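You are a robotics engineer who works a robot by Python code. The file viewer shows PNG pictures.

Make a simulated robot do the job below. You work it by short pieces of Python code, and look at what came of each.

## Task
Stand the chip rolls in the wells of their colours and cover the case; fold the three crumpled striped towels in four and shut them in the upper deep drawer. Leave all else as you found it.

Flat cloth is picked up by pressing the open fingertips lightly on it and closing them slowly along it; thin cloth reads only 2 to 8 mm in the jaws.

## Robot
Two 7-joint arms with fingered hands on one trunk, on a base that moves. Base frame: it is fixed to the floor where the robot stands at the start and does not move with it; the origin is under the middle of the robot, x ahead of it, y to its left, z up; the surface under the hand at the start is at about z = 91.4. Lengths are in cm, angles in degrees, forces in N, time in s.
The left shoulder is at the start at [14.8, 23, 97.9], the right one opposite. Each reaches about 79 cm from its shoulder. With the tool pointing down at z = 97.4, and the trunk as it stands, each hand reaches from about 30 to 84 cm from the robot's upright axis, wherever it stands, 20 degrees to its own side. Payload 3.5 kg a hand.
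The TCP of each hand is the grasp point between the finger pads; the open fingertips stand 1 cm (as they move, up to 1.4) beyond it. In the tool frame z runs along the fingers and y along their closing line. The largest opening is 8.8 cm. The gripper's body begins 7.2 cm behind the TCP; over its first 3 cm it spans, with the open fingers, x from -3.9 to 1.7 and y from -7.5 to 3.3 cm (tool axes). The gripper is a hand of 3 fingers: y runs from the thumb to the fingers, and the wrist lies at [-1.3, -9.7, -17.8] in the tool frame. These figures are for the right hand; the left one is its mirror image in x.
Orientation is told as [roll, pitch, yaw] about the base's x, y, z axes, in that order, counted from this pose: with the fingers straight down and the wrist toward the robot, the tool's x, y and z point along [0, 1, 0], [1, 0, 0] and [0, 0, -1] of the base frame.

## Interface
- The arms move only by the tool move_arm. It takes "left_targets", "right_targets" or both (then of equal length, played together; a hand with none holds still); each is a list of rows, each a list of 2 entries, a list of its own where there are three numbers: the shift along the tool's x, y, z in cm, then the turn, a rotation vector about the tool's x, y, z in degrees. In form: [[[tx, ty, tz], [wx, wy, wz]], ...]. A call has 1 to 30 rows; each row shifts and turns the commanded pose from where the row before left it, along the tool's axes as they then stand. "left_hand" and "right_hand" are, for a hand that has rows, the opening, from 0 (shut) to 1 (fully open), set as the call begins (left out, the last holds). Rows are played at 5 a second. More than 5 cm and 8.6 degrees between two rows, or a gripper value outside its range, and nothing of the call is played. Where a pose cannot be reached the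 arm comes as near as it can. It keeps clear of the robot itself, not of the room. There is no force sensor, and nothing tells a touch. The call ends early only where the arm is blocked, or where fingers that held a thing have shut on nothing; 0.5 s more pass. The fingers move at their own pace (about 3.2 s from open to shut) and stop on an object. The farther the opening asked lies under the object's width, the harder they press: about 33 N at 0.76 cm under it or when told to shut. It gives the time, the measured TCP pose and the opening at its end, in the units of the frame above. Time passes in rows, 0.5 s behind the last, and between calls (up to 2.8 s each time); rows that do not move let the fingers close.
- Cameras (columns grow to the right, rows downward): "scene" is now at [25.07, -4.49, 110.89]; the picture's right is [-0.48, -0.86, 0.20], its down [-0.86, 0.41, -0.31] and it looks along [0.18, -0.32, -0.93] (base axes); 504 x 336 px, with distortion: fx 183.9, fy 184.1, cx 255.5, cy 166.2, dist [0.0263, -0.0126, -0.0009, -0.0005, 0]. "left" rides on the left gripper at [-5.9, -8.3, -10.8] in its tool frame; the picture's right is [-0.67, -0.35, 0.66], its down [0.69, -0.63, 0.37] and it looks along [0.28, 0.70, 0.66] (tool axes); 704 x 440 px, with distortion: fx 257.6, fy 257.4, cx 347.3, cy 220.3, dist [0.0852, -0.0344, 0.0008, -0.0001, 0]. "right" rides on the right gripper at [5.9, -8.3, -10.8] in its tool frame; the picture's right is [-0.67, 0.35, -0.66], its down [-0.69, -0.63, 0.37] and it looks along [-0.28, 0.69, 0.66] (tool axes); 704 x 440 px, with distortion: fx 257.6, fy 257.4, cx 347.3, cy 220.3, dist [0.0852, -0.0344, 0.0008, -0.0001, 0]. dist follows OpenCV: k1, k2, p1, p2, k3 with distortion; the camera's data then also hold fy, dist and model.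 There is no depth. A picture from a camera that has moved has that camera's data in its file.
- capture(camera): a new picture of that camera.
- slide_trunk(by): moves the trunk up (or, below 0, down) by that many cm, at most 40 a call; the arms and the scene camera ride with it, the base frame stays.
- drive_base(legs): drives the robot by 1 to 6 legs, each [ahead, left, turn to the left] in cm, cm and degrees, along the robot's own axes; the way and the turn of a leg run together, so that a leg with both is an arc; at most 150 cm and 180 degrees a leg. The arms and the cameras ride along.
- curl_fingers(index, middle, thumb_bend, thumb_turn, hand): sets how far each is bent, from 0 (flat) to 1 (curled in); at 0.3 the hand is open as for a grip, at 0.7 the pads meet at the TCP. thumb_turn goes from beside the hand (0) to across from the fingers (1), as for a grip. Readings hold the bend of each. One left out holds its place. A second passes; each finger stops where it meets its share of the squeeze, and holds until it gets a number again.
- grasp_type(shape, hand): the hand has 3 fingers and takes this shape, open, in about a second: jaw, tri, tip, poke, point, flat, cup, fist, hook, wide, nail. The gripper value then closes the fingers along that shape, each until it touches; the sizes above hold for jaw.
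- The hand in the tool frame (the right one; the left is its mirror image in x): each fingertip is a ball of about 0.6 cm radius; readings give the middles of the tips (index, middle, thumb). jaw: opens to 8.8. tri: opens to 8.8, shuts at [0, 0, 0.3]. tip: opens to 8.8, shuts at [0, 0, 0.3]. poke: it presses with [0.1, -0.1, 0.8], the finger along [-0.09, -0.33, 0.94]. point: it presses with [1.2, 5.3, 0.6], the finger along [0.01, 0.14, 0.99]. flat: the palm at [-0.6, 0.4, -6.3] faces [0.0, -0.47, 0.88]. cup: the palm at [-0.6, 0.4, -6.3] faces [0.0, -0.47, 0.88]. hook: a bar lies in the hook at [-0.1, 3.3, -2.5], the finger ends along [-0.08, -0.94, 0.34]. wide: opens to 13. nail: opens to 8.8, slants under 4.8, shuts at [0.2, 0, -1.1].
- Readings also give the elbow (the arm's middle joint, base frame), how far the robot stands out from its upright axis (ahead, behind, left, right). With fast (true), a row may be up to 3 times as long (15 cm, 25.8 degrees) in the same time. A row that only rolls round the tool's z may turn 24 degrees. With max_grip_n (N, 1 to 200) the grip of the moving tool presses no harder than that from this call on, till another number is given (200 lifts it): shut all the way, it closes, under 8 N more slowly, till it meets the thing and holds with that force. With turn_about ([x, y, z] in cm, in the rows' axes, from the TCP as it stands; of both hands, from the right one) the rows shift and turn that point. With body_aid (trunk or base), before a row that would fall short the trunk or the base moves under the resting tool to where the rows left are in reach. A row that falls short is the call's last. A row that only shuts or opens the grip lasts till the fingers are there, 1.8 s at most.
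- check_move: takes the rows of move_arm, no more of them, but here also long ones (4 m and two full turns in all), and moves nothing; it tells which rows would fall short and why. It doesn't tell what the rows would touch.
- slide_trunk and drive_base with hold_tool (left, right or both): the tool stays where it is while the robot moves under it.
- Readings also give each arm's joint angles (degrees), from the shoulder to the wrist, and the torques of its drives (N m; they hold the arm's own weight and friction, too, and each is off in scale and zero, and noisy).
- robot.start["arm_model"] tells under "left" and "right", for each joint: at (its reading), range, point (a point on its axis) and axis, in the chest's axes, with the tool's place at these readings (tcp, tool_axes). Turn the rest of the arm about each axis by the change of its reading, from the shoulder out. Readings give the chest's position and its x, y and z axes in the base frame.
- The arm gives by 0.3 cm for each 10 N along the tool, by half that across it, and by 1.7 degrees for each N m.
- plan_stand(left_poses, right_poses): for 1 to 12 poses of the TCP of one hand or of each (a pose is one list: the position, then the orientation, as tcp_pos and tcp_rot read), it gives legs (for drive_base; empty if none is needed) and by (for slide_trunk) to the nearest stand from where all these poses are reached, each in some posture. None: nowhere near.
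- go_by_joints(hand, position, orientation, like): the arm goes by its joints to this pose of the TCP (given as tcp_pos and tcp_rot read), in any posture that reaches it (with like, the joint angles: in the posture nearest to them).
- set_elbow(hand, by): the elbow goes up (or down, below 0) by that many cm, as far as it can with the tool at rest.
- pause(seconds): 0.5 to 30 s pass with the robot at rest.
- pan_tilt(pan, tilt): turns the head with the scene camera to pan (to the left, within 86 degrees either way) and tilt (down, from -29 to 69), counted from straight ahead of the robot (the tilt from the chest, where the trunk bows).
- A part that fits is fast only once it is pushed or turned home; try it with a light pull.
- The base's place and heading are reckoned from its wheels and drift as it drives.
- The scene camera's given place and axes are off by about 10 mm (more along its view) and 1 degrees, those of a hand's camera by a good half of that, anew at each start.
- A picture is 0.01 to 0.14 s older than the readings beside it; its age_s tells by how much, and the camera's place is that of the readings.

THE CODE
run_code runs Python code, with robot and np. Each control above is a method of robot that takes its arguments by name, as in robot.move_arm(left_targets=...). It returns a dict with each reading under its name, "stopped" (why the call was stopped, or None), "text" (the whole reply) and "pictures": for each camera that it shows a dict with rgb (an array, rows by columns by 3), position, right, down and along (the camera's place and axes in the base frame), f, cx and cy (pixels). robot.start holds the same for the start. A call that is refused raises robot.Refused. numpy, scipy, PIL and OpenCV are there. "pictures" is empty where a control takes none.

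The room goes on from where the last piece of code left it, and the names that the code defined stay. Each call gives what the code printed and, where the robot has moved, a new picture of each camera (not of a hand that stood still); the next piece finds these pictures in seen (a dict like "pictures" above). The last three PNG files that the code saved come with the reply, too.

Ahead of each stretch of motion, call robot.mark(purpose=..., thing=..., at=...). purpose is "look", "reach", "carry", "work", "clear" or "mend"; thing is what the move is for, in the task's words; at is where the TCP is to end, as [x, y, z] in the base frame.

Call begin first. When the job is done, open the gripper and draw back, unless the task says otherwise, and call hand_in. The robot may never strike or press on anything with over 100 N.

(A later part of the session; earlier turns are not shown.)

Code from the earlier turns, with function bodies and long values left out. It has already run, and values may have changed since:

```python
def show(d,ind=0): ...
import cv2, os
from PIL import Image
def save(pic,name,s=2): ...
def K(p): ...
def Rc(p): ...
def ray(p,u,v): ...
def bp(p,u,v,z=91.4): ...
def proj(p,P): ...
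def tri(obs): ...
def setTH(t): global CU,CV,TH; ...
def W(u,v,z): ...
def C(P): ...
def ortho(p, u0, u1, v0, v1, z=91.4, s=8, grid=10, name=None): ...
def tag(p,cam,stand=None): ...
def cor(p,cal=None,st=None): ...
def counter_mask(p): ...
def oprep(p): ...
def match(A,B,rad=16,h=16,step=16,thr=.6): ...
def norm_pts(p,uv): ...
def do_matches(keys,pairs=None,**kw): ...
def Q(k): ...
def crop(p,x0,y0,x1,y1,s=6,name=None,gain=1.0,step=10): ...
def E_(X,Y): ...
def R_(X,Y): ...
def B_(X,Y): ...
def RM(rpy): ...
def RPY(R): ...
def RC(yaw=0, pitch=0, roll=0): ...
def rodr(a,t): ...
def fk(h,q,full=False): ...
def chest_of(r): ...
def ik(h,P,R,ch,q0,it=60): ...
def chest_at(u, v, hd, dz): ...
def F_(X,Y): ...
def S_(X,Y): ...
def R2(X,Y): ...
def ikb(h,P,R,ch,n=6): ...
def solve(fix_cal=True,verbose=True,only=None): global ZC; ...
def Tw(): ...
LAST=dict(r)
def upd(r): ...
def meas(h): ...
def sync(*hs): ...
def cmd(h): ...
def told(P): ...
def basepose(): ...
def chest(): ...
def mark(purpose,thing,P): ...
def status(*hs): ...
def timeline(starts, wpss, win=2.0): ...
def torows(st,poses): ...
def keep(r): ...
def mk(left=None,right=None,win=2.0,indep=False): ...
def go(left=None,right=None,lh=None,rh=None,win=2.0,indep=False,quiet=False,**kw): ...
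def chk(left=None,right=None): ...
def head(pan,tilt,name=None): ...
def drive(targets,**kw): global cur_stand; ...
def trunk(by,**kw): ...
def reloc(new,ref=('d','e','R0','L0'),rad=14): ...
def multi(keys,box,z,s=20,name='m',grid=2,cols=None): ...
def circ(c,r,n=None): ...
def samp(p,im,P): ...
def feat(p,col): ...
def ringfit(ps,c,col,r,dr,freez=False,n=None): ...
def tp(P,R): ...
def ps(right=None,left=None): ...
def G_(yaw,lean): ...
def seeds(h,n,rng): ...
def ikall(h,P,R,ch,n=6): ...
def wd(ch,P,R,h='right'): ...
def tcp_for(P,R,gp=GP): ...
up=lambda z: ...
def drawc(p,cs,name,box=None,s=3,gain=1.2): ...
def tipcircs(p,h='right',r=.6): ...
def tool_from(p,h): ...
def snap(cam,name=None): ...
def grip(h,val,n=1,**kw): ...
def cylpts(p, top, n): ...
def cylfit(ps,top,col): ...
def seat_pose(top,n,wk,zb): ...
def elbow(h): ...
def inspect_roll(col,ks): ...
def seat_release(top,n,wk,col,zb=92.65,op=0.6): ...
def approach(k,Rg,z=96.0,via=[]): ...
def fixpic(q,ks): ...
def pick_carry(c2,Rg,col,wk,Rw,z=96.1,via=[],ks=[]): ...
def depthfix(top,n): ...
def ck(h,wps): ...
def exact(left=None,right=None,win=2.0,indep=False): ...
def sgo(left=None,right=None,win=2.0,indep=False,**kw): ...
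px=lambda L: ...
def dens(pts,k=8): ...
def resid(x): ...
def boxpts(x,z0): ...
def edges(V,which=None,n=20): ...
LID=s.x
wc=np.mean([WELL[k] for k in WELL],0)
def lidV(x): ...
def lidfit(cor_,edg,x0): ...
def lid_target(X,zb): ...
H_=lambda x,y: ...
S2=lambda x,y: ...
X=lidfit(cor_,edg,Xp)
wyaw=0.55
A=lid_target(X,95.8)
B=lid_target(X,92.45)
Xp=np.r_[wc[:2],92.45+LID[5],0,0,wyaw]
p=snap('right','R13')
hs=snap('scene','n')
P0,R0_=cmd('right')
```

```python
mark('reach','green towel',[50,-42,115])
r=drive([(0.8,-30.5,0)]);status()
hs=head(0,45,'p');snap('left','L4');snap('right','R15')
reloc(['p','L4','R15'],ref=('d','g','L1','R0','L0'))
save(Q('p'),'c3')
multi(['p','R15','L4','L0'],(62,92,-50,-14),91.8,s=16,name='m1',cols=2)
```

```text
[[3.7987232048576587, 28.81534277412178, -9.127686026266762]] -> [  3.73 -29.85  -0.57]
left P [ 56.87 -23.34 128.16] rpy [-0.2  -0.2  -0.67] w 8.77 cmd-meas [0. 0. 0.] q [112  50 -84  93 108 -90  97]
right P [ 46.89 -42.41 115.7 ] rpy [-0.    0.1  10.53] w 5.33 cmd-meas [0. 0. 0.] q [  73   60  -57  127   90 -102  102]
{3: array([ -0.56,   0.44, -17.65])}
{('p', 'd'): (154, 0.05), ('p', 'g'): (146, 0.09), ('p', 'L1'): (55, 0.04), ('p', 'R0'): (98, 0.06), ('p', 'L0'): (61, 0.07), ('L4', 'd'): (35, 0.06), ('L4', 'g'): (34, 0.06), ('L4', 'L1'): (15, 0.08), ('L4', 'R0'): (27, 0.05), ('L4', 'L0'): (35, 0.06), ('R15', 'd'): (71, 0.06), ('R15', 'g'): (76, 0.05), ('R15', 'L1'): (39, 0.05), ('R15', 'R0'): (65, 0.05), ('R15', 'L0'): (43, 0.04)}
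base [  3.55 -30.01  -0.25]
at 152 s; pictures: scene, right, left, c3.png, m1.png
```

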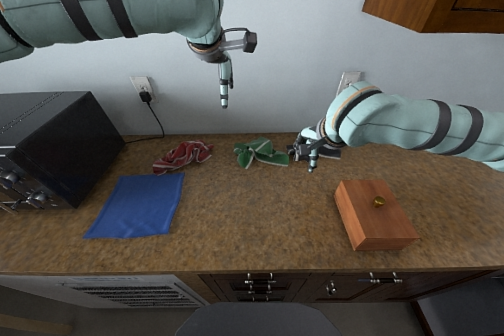

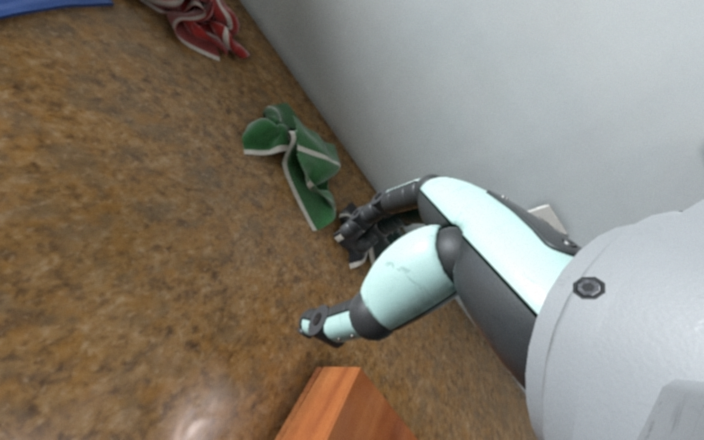

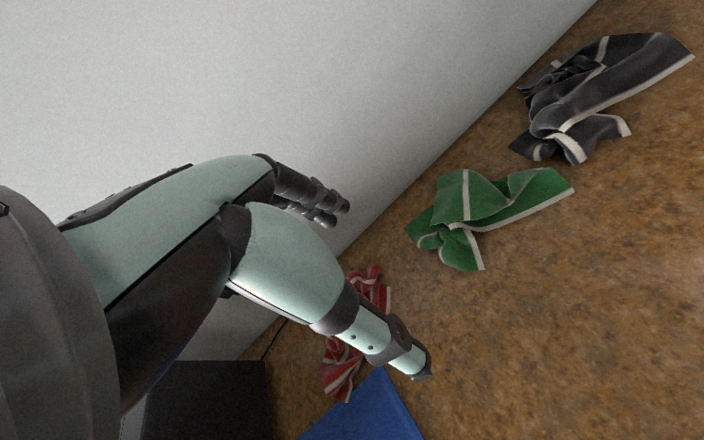

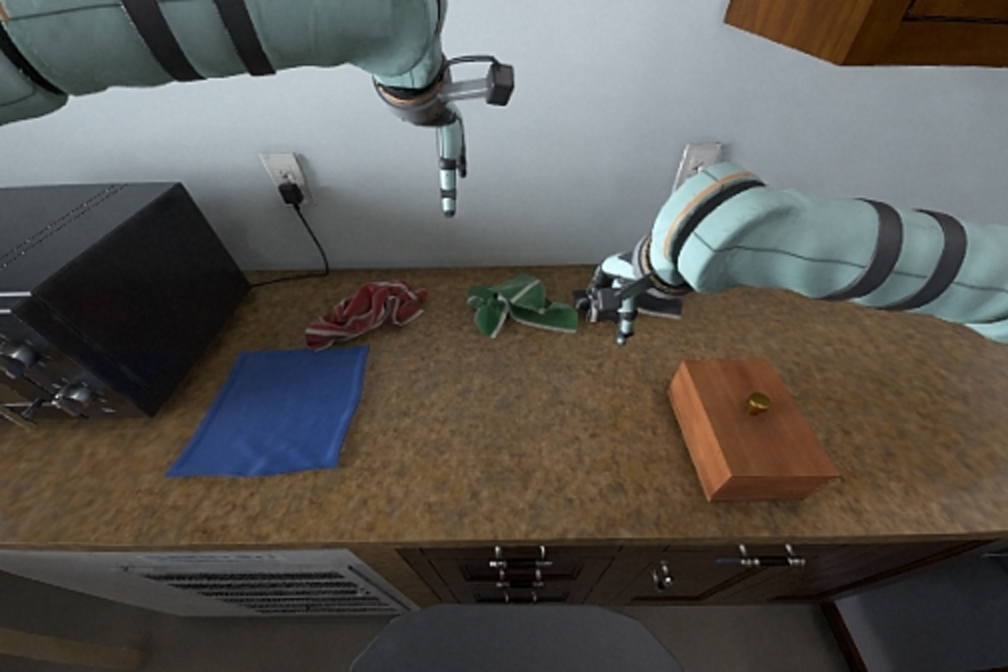

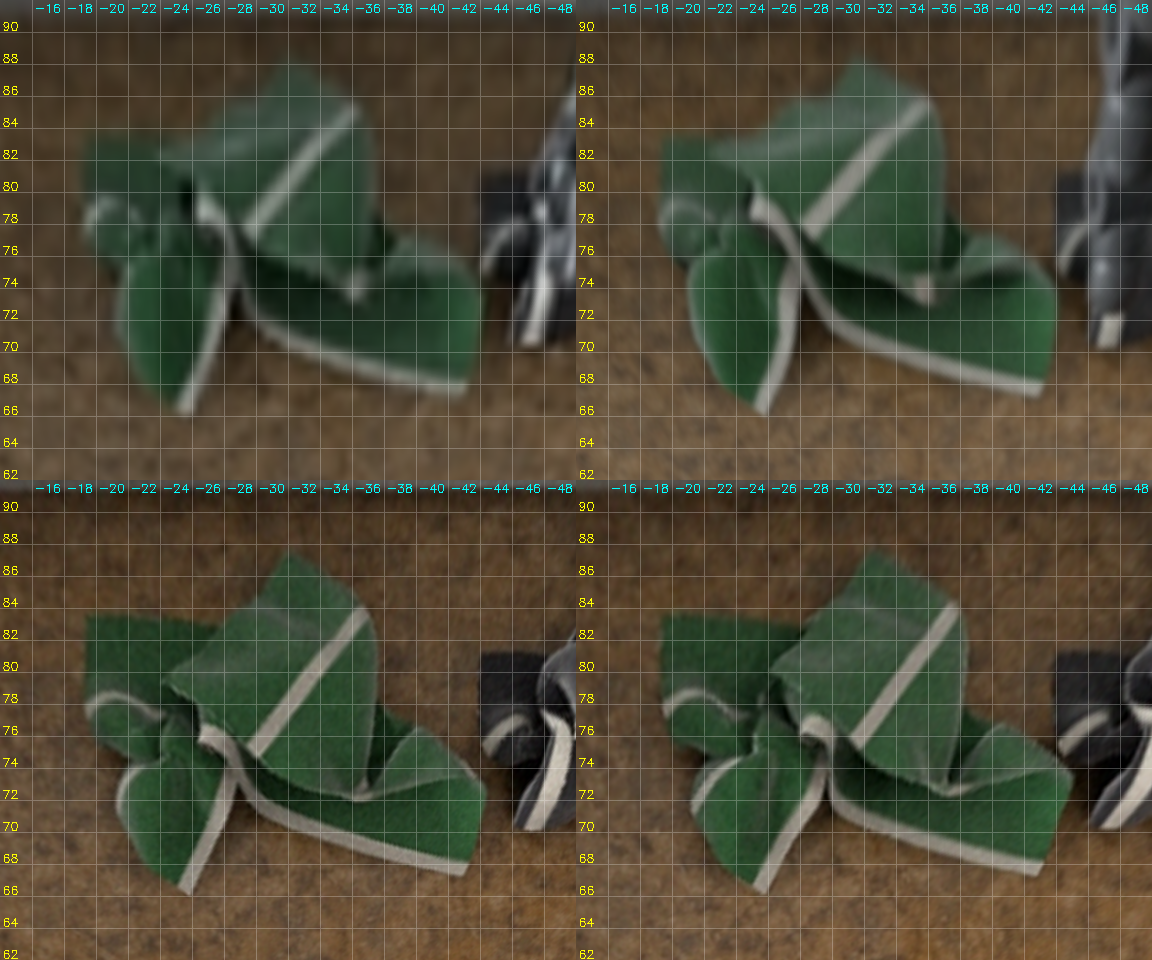

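```python
ZC=91.47
def dirv(a): return np.array([np.cos(np.radians(a)),np.sin(np.radians(a)),0])
def opn(w): return float(np.clip(w/8.8,0,1))
ZP=92.3   # TCP height at which the tips press lightly on cloth
cL=np.array([66.2,-25.6,0]);cR=np.array([67.3,-43.0,0])
yl,yr=3,42
PL=cL+dirv(15)*1.0+dirv(yl)*2.3+up(ZP);PR=cR+dirv(31)*1.0+dirv(yr)*2.3+up(ZP)
mark('reach','green towel corners',PL)
trunk(-6)
L=[(PL+up(9)+[-3,0,0],RC(yl)),(PL+up(4),RC(yl),3)];Rr=[(PR+up(9)+[-3,0,0],RC(yr)),(PR+up(4),RC(yr),3)]
assert exact(left=L+[(PL,RC(yl))],right=Rr+[(PR,RC(yr))])
go(left=L,right=Rr,lh=opn(3.5),rh=opn(3.5))
print(LAST['left_fingertips'],LAST['right_fingertips'])
pl=snap('left');pr=snap('right')
def tips(h,P=None,R=None):
    if P is None:P,R=meas(h)
    return np.array(LAST[h+'_fingertips'])@R.T+P
def orthomark(ps,box,z,marks,name,s=24,grid=2,cols=None):
    ims=[]
    for p in ps:
        im=ortho(Q(p) if isinstance(p,str) else p,*box,z=z,s=s,grid=grid)
        for m in marks: cv2.circle(im,(int((box[3]-m[1])*s),int((box[1]-m[0])*s)),int(.6*s),(255,0,255),1)
        ims.append(im)
    cols=cols or len(ims);im=np.concatenate([np.concatenate(ims[i:i+cols],1) for i in range(0,len(ims),cols)],0);Image.fromarray(im).save(name+'.png')
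orthomark([pl,pr],(60,82,-48,-18),91.8,np.r_[tips('left',PL,RC(yl)),tips('right',PR,RC(yr))],'m1')
```

```text
trunk [-30.4, 15.0] [  2.59 -30.08 122.84]
left P [ 69.46 -25.14  96.35] rpy [ 0.1  -0.2   3.05] w 3.34 cmd-meas [ 0.01 -0.08 -0.05] q [ 87  24 -86  55  77 -65  84]
right P [ 69.99 -40.89  96.14] rpy [-0.    0.1  41.95] w 3.51 cmd-meas [-0.12 -0.05  0.16] q [ 74  29 -57  46  98 -60  -1]
[[-0.49, 2.38, 0.38], [0.82, 2.28, 0.26], [0.02, -2.41, 0.33]] [[0.55, 2.34, 0.38], [-0.94, 2.35, 0.29], [0.0, -2.41, 0.19]]
at 156 s; pictures: scene, right, left, m1.png
```

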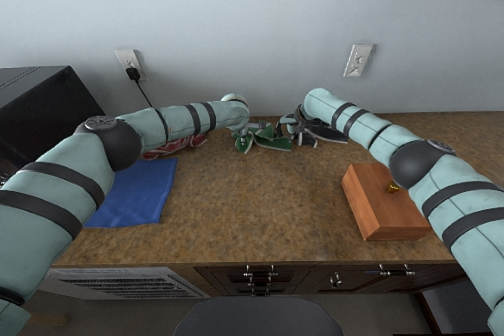

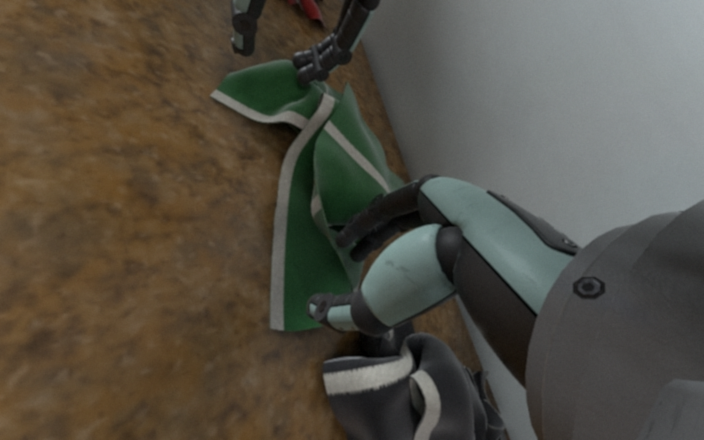

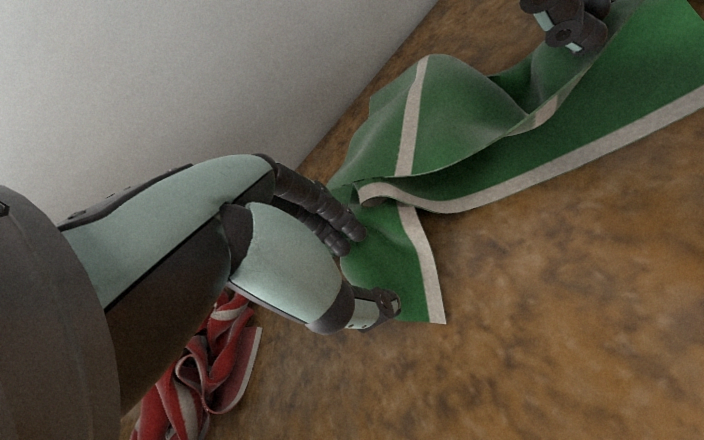

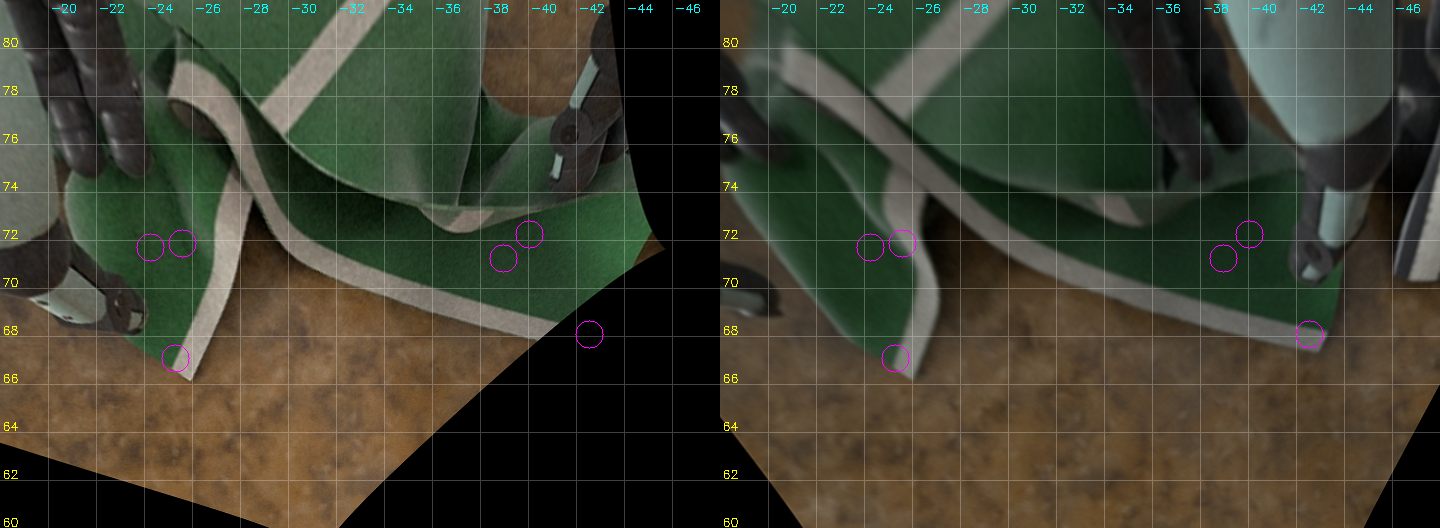

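```python
sync();yr=50
PL=np.array([67.0,-25.35,ZP])+dirv(yl)*2.1;PR=np.array([67.85,-42.6,ZP])+dirv(yr)*2.1
go(left=[(PL+up(1.6)+[-.3,0,0],RC(yl),2),(PL,RC(yl),1)],right=[(PR+up(1.6)+[-1.2,0,0],RC(yr),2),(PR,RC(yr),1)],lh=opn(3.0),rh=opn(3.0),win=1.5)
def grip2(l,r,n=1,**kw):
    Z=[[[0,0,0],[0,0,0]]]*n
    rr=upd(robot.move_arm(left_targets=Z,right_targets=Z,left_hand=float(l),right_hand=float(r),**kw));keep(rr)
    for h in['left','right']:print(h,'w',LAST[h+'_grip_width'],LAST[h+'_fingertips'])
    return rr
print(tips('left'),tips('right'))
mark('work','green towel corners',PL)
r=grip2(0,0,max_grip_n=7);print(LAST['time']);status()
pl=snap('left');pr=snap('right')
crop(pl,280,170,520,380,s=4,name='c1',gain=1.4);crop(pr,200,170,440,380,s=4,name='c2',gain=1.4)
```

```text
left P [ 69.12 -25.26  92.54] rpy [-0.3  -0.2   2.65] w 2.93 cmd-meas [-0.03  0.02 -0.24] q [ 84  21 -88  51  74 -60  83]
right P [ 68.99 -40.87  92.53] rpy [ 0.   -0.2  49.95] w 2.93 cmd-meas [ 0.21 -0.12 -0.23] q [ 70  25 -54  40 102 -60 -18]
[[ 71.19 -25.66  92.24]
 [ 71.19 -24.32  92.19]
 [ 66.96 -25.37  92.24]] [[ 69.98 -38.98  92.14]
 [ 70.93 -39.91  92.28]
 [ 67.58 -42.54  92.34]]
left w 0.0 [[-0.51, 0.22, 0.37], [0.93, -0.17, 0.31], [0.26, 0.05, 0.31]]
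right w 0.0 [[0.6, 0.34, 0.39], [-0.86, 0.2, 0.29], [-0.01, -0.89, 0.28]]
159.9
left P [ 69.15 -25.27  92.48] rpy [-0.4  -0.1   2.65] w 0.0 cmd-meas [-0.06  0.03 -0.18] q [ 84  21 -88  51  74 -60  83]
right P [ 69.06 -40.87  92.51] rpy [ 0.    0.   49.85] w 0.0 cmd-meas [ 0.14 -0.12 -0.21] q [ 71  25 -54  39 102 -60 -18]
at 160 s; pictures: scene, right, left, c1.png, c2.png
```

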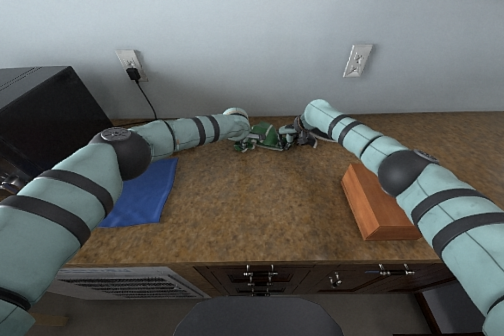

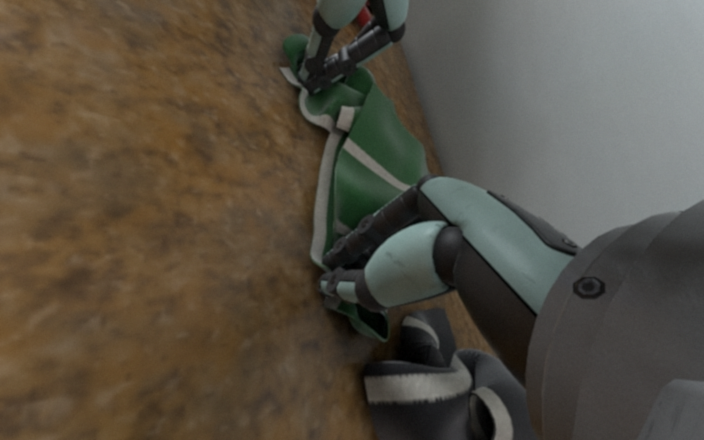

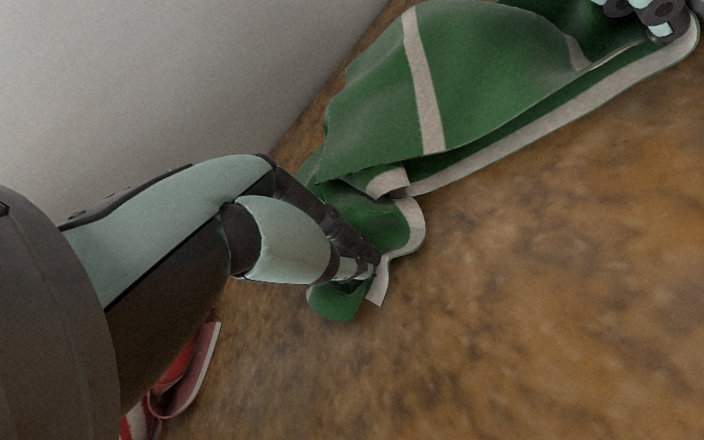

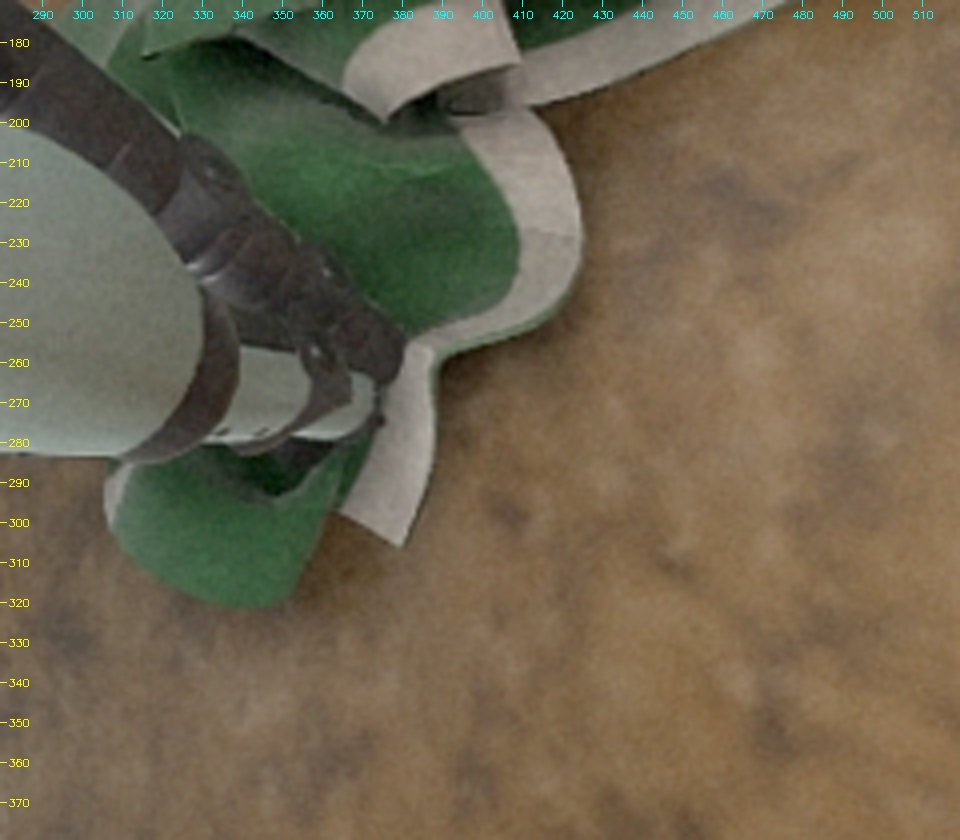

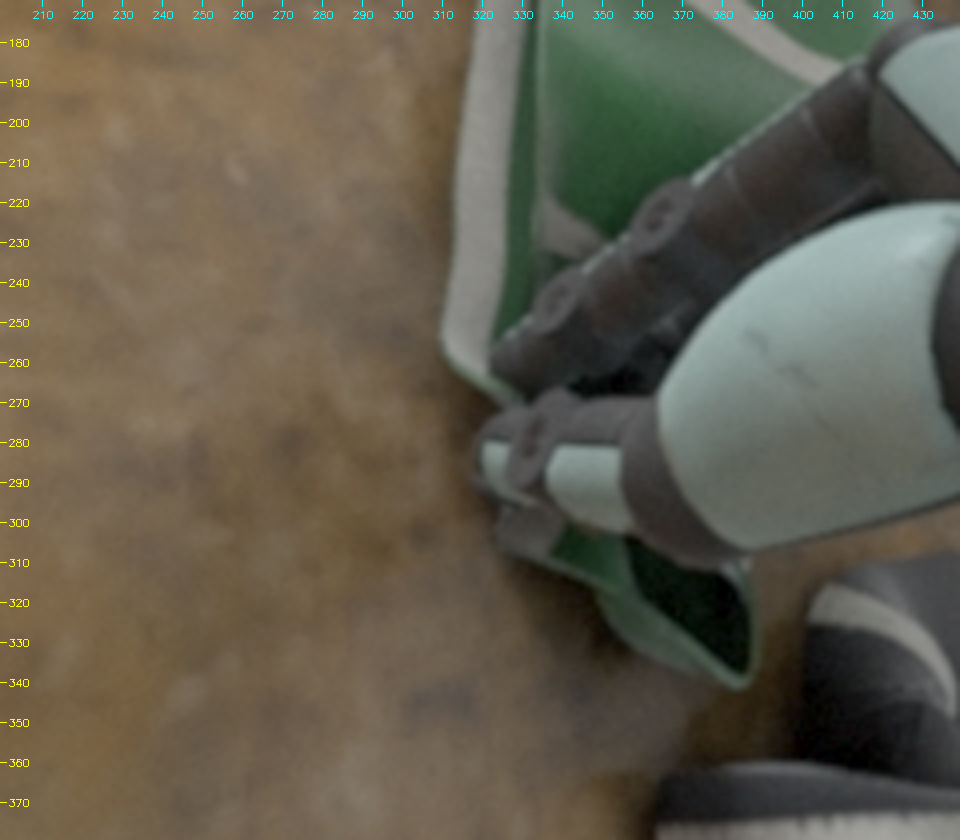

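```python
mark('work','green towel',PL+up(5))
go(left=[(PL+up(4.5),RC(yl),1.5)],right=[(PR+up(4.5),RC(yr),1.5)],max_grip_n=12)
print(LAST['left_fingertips'],LAST['right_fingertips'])
pl=snap('left');pr=snap('right')
crop(pl,260,150,540,400,s=3,name='c1',gain=1.4);crop(pr,180,150,460,400,s=3,name='c2',gain=1.4)
```

```text
left P [ 69.17 -25.3   96.84] rpy [-0.3   0.    2.65] w 0.0 cmd-meas [-0.07  0.06 -0.04] q [ 87  25 -86  57  78 -66  84]
right P [ 68.99 -40.93  96.83] rpy [ 0.    0.1  49.85] w 0.0 cmd-meas [ 0.21 -0.06 -0.03] q [ 73  29 -54  47 102 -65 -10]
[[-0.78, 0.0, 0.34], [0.97, -0.1, 0.2], [0.04, 0.18, -0.2]] [[0.4, 0.24, 0.36], [-0.93, 0.33, 0.29], [-0.05, -0.82, 0.29]]
at 162 s; pictures: scene, right, left, c1.png, c2.png
```

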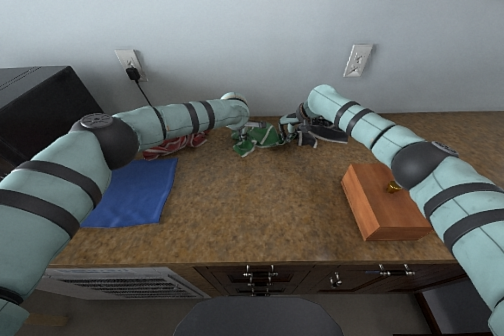

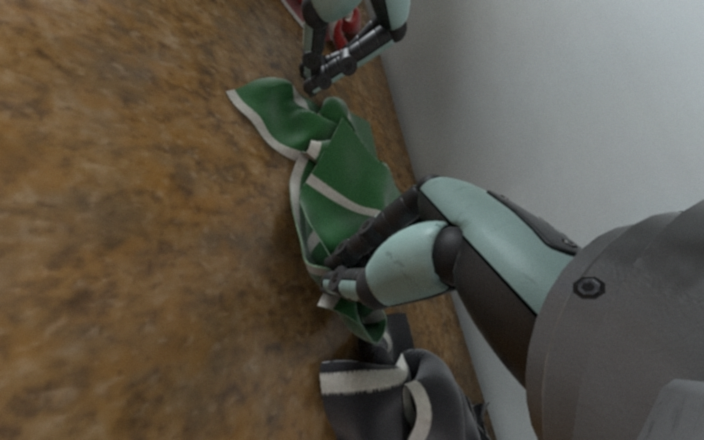

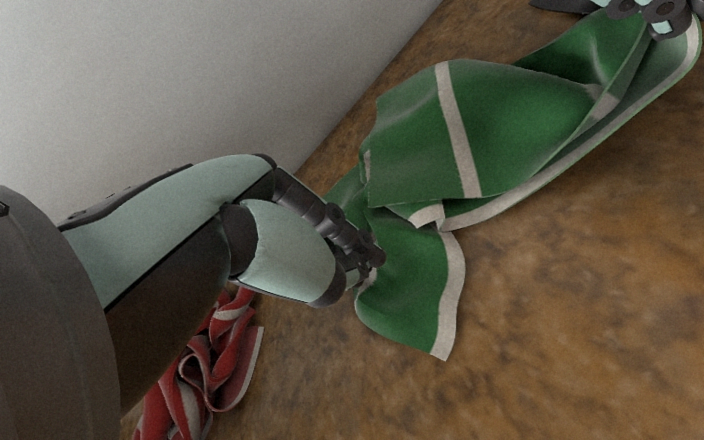

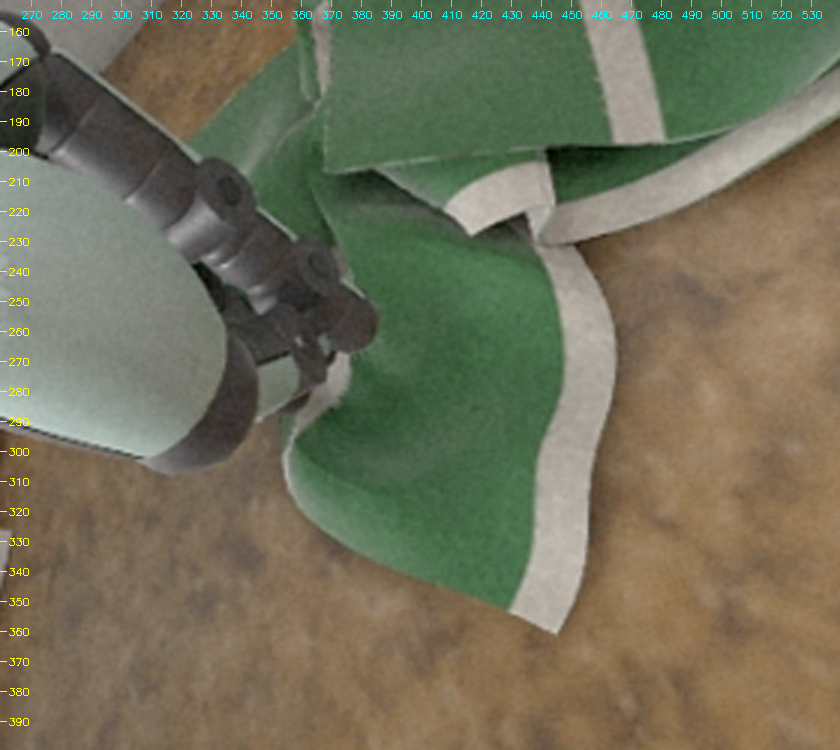

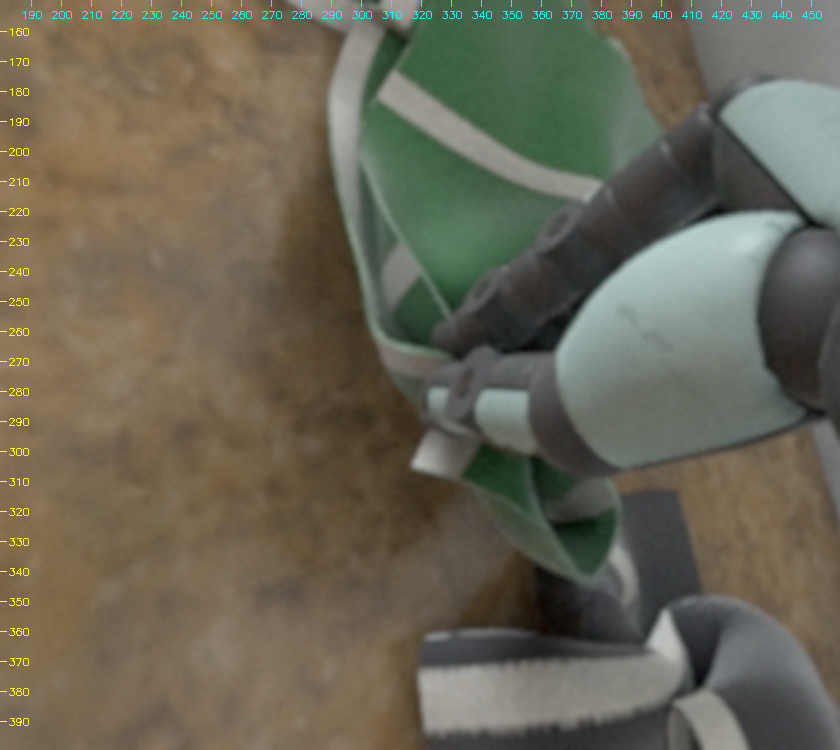

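```python
hs=snap('scene')
crop(pl,500,0,704,160,s=6,name='c1',gain=1.5);crop(pr,200,50,440,360,s=4,name='c2',gain=1.5);crop(hs,215,100,335,170,s=9,name='c3',gain=1.4)
```

```text
at 162 s; pictures: c1.png, c2.png, c3.png
```

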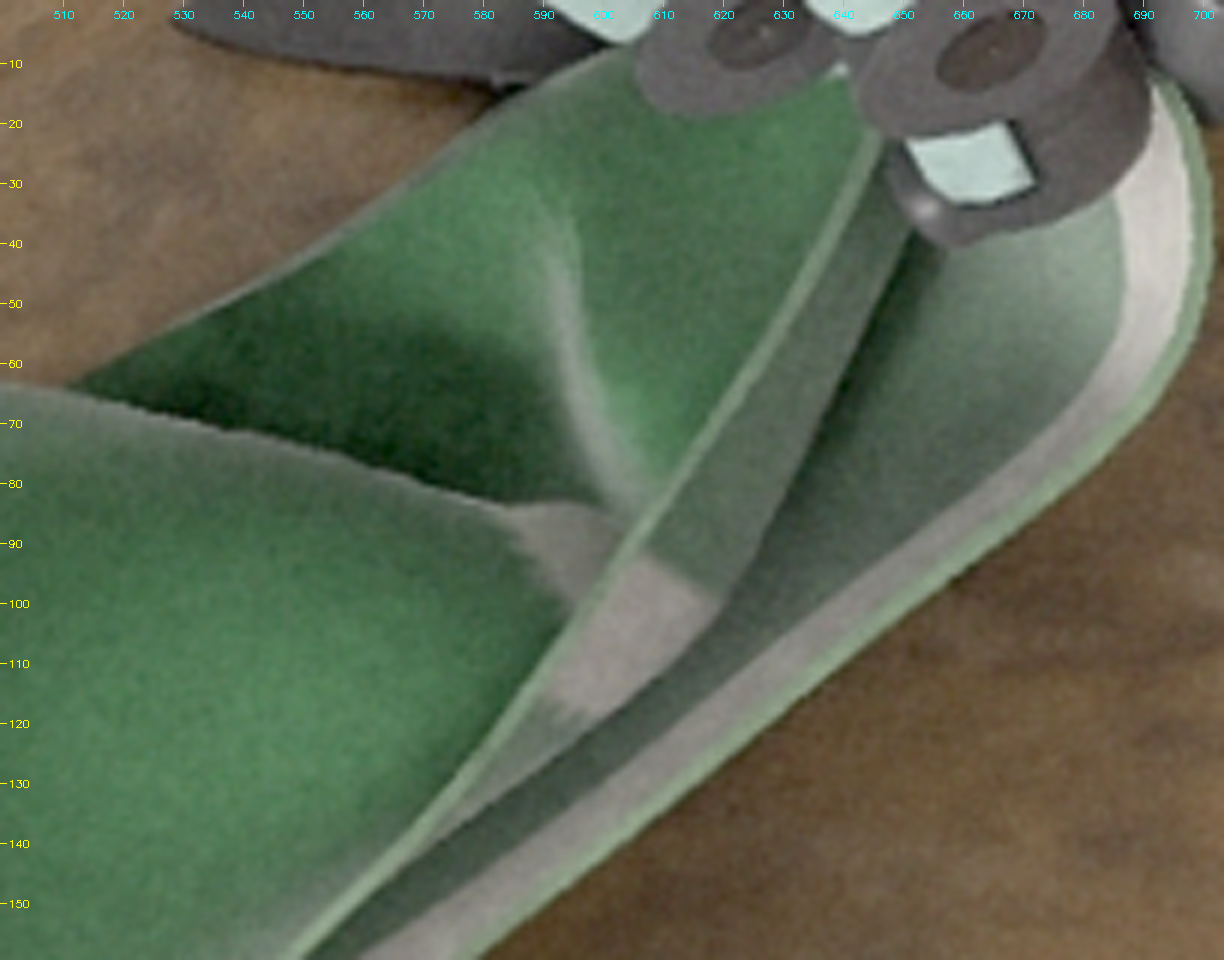

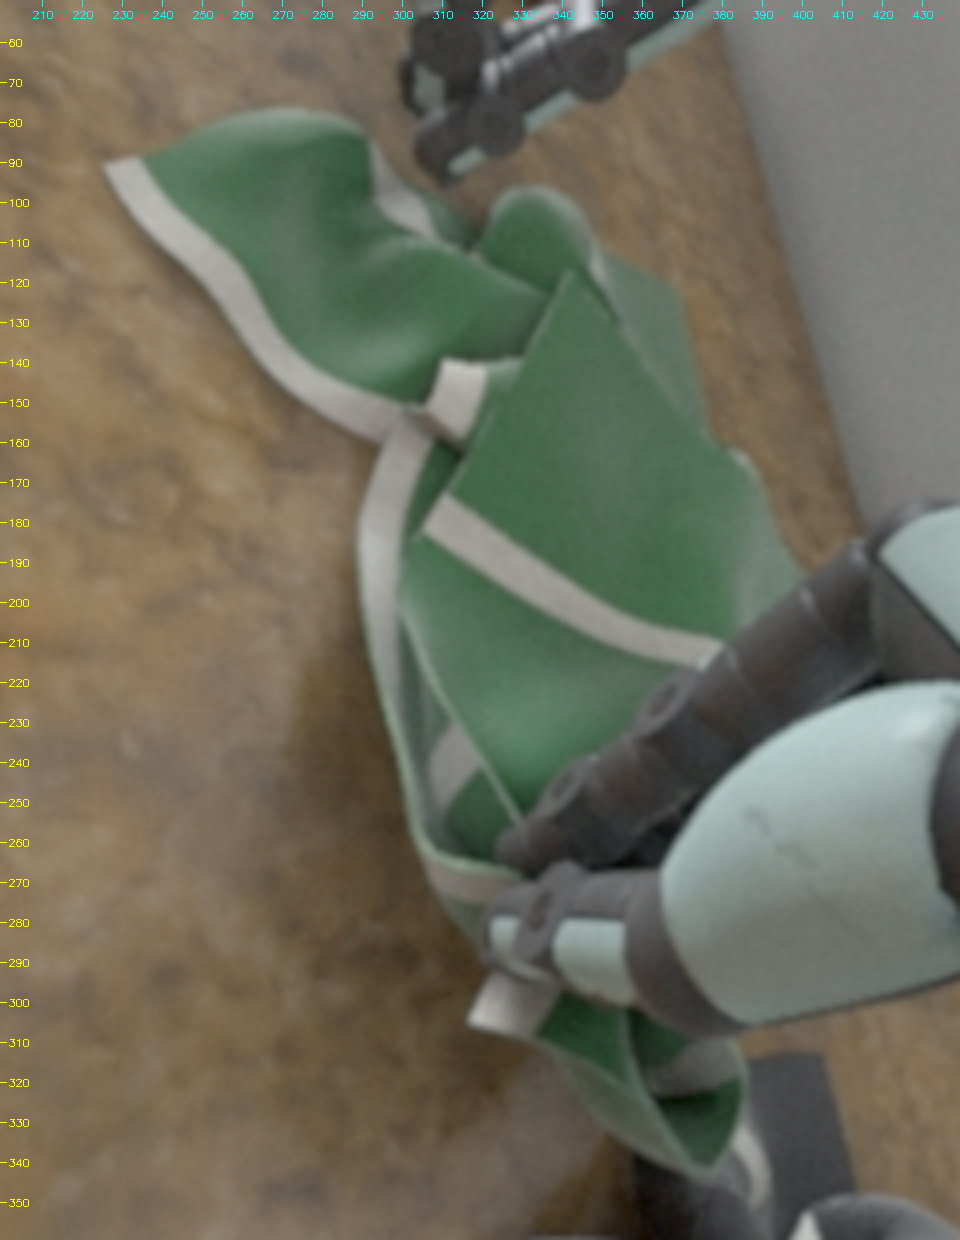

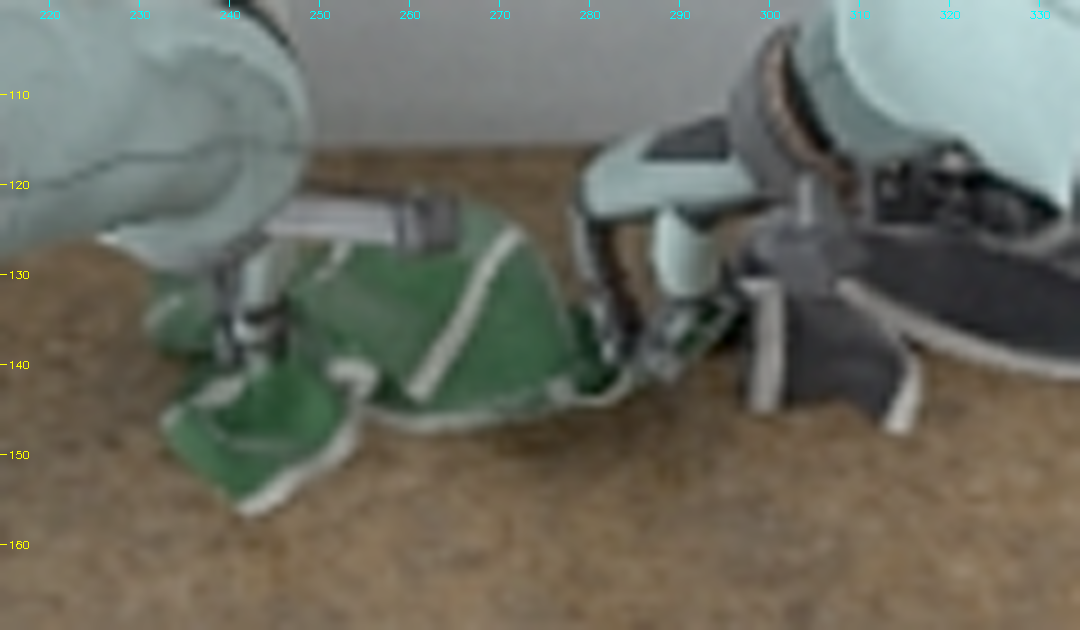

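```python
print(tri([(pl,260+556/3-.5,150+633/3-.5),(pr,200+104/4-.5,50+166/4-.5)]))
orthomark([pl,pr],(60,82,-44,-16),91.75,[],'m1')
```

```text
(array([ 64.54, -24.77,  91.68]), [0.019947004703082184, 0.01994700470311689])
at 162 s; pictures: m1.png
```

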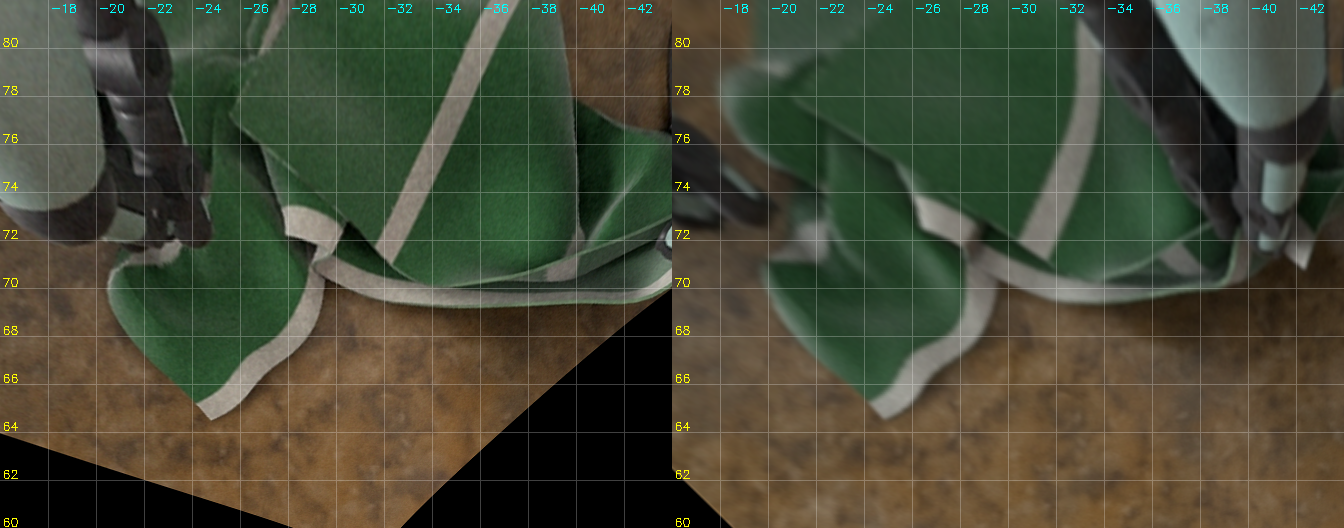

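```python
yl=-8;ZP=92.15
PL=np.array([66.0,-24.85,ZP])+dirv(yl)*2.55
mark('mend','green towel corner',PL)
sync('left');go(left=[(PL+up(3),RC(yl),1.0,6)],lh=opn(3.9),win=1,quiet=True);print(LAST['left_grip_width'])
go(left=[(PL,RC(yl),1)],win=1.5);print(tips('left'))
pl=snap('left');crop(pl,280,170,520,380,s=4,name='c1',gain=1.4)
grip('left',0,max_grip_n=7)
pl=snap('left');pr=snap('right');crop(pl,280,170,520,380,s=4,name='c2',gain=1.4);crop(pr,200,30,400,190,s=5,name='c3',gain=1.4)
```

```text
3.75
left P [ 68.6  -25.12  92.54] rpy [ 0.2  -0.2  -7.95] w 3.89 cmd-meas [-0.08 -0.09 -0.39] q [ 83  25 -88  55  74 -54  71]
[[ 71.03 -26.    92.32]
 [ 71.14 -24.48  92.27]
 [ 66.08 -24.8   92.2 ]]
left w 0.0 [[-0.44, 0.05, 0.35], [0.86, 0.28, 0.3], [0.02, -0.5, 0.29]] t 168.2
at 168 s; pictures: scene, left, c1.png, c2.png, c3.png
```

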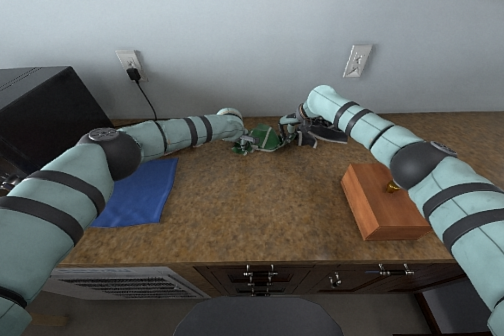

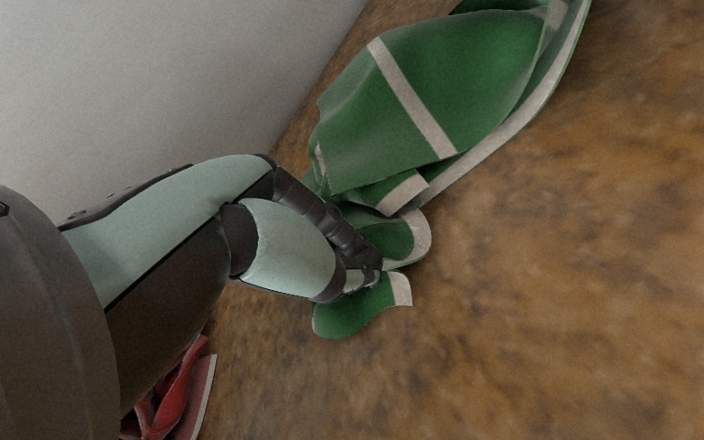

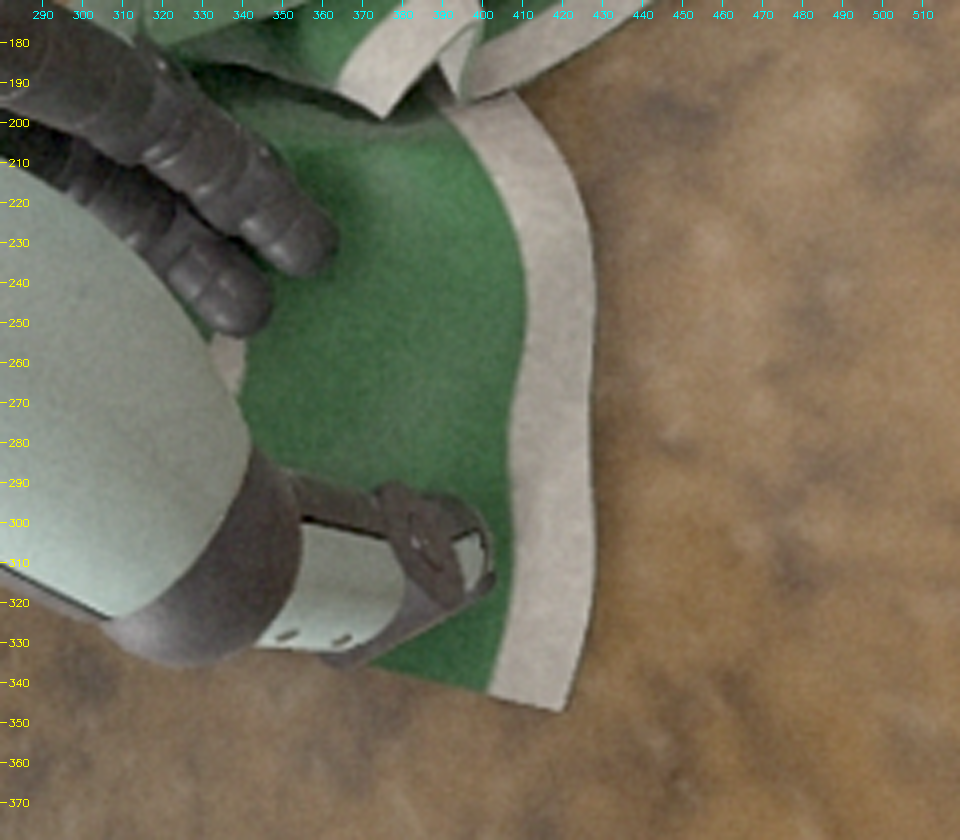

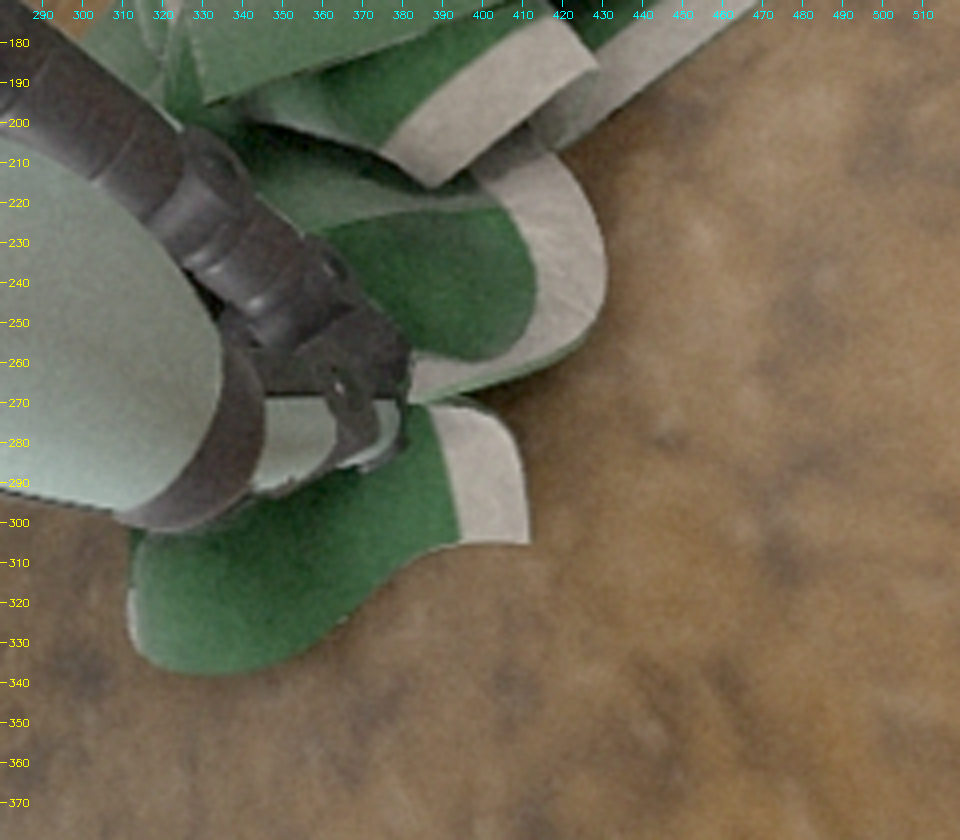

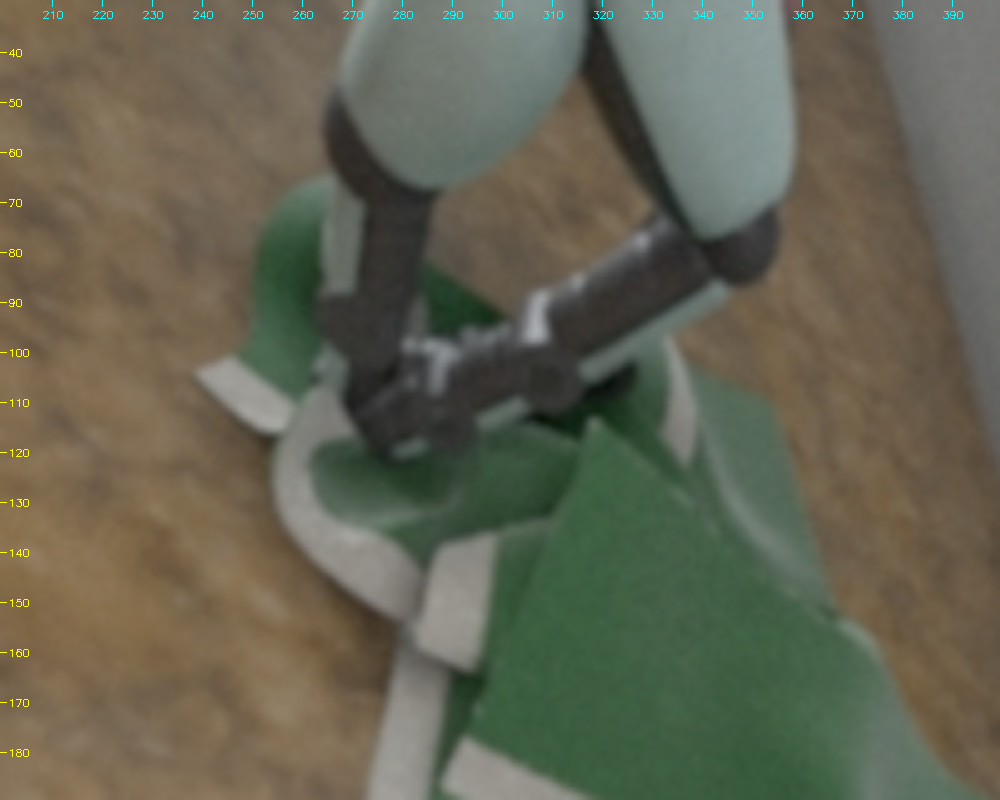

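```python
sync('left');PRc=cmd('right')[0];PLc=cmd('left')[0]
mark('work','green towel',[54,-18,113])
L=[(PLc+up(5),RC(yl),2),([60,-20.5,107],RC(-30),3),([54,-18,113],RC(-48),3)]
Rr=[(PRc+up(2),RC(yr),2),([60,-41.5,107],RC(50),3),([54,-42,113],RC(50),3)]
sgo(left=L,right=Rr,max_grip_n=12)
print(LAST['left_fingertips'],LAST['right_fingertips'])
hs=snap('scene');crop(hs,170,70,350,230,s=6,name='c1',gain=1.3)
```

```text
left P [ 54.   -17.81 112.55] rpy [  0.3   -0.1  -48.05] w 0.0 cmd-meas [-0.   -0.19  0.45] q [ 91  67 -74 106 110 -62  30]
right P [ 53.82 -41.94 113.04] rpy [ 0.1   0.1  49.85] w 0.0 cmd-meas [ 0.18 -0.06 -0.04] q [ 78  61 -55 104 109 -76  32]
[[-0.6, -0.03, 0.39], [1.08, 0.15, 0.33], [0.2, -0.51, 0.23]] [[0.4, 0.24, 0.36], [-0.93, 0.33, 0.29], [-0.05, -0.82, 0.29]]
at 171 s; pictures: scene, right, left, c1.png
```

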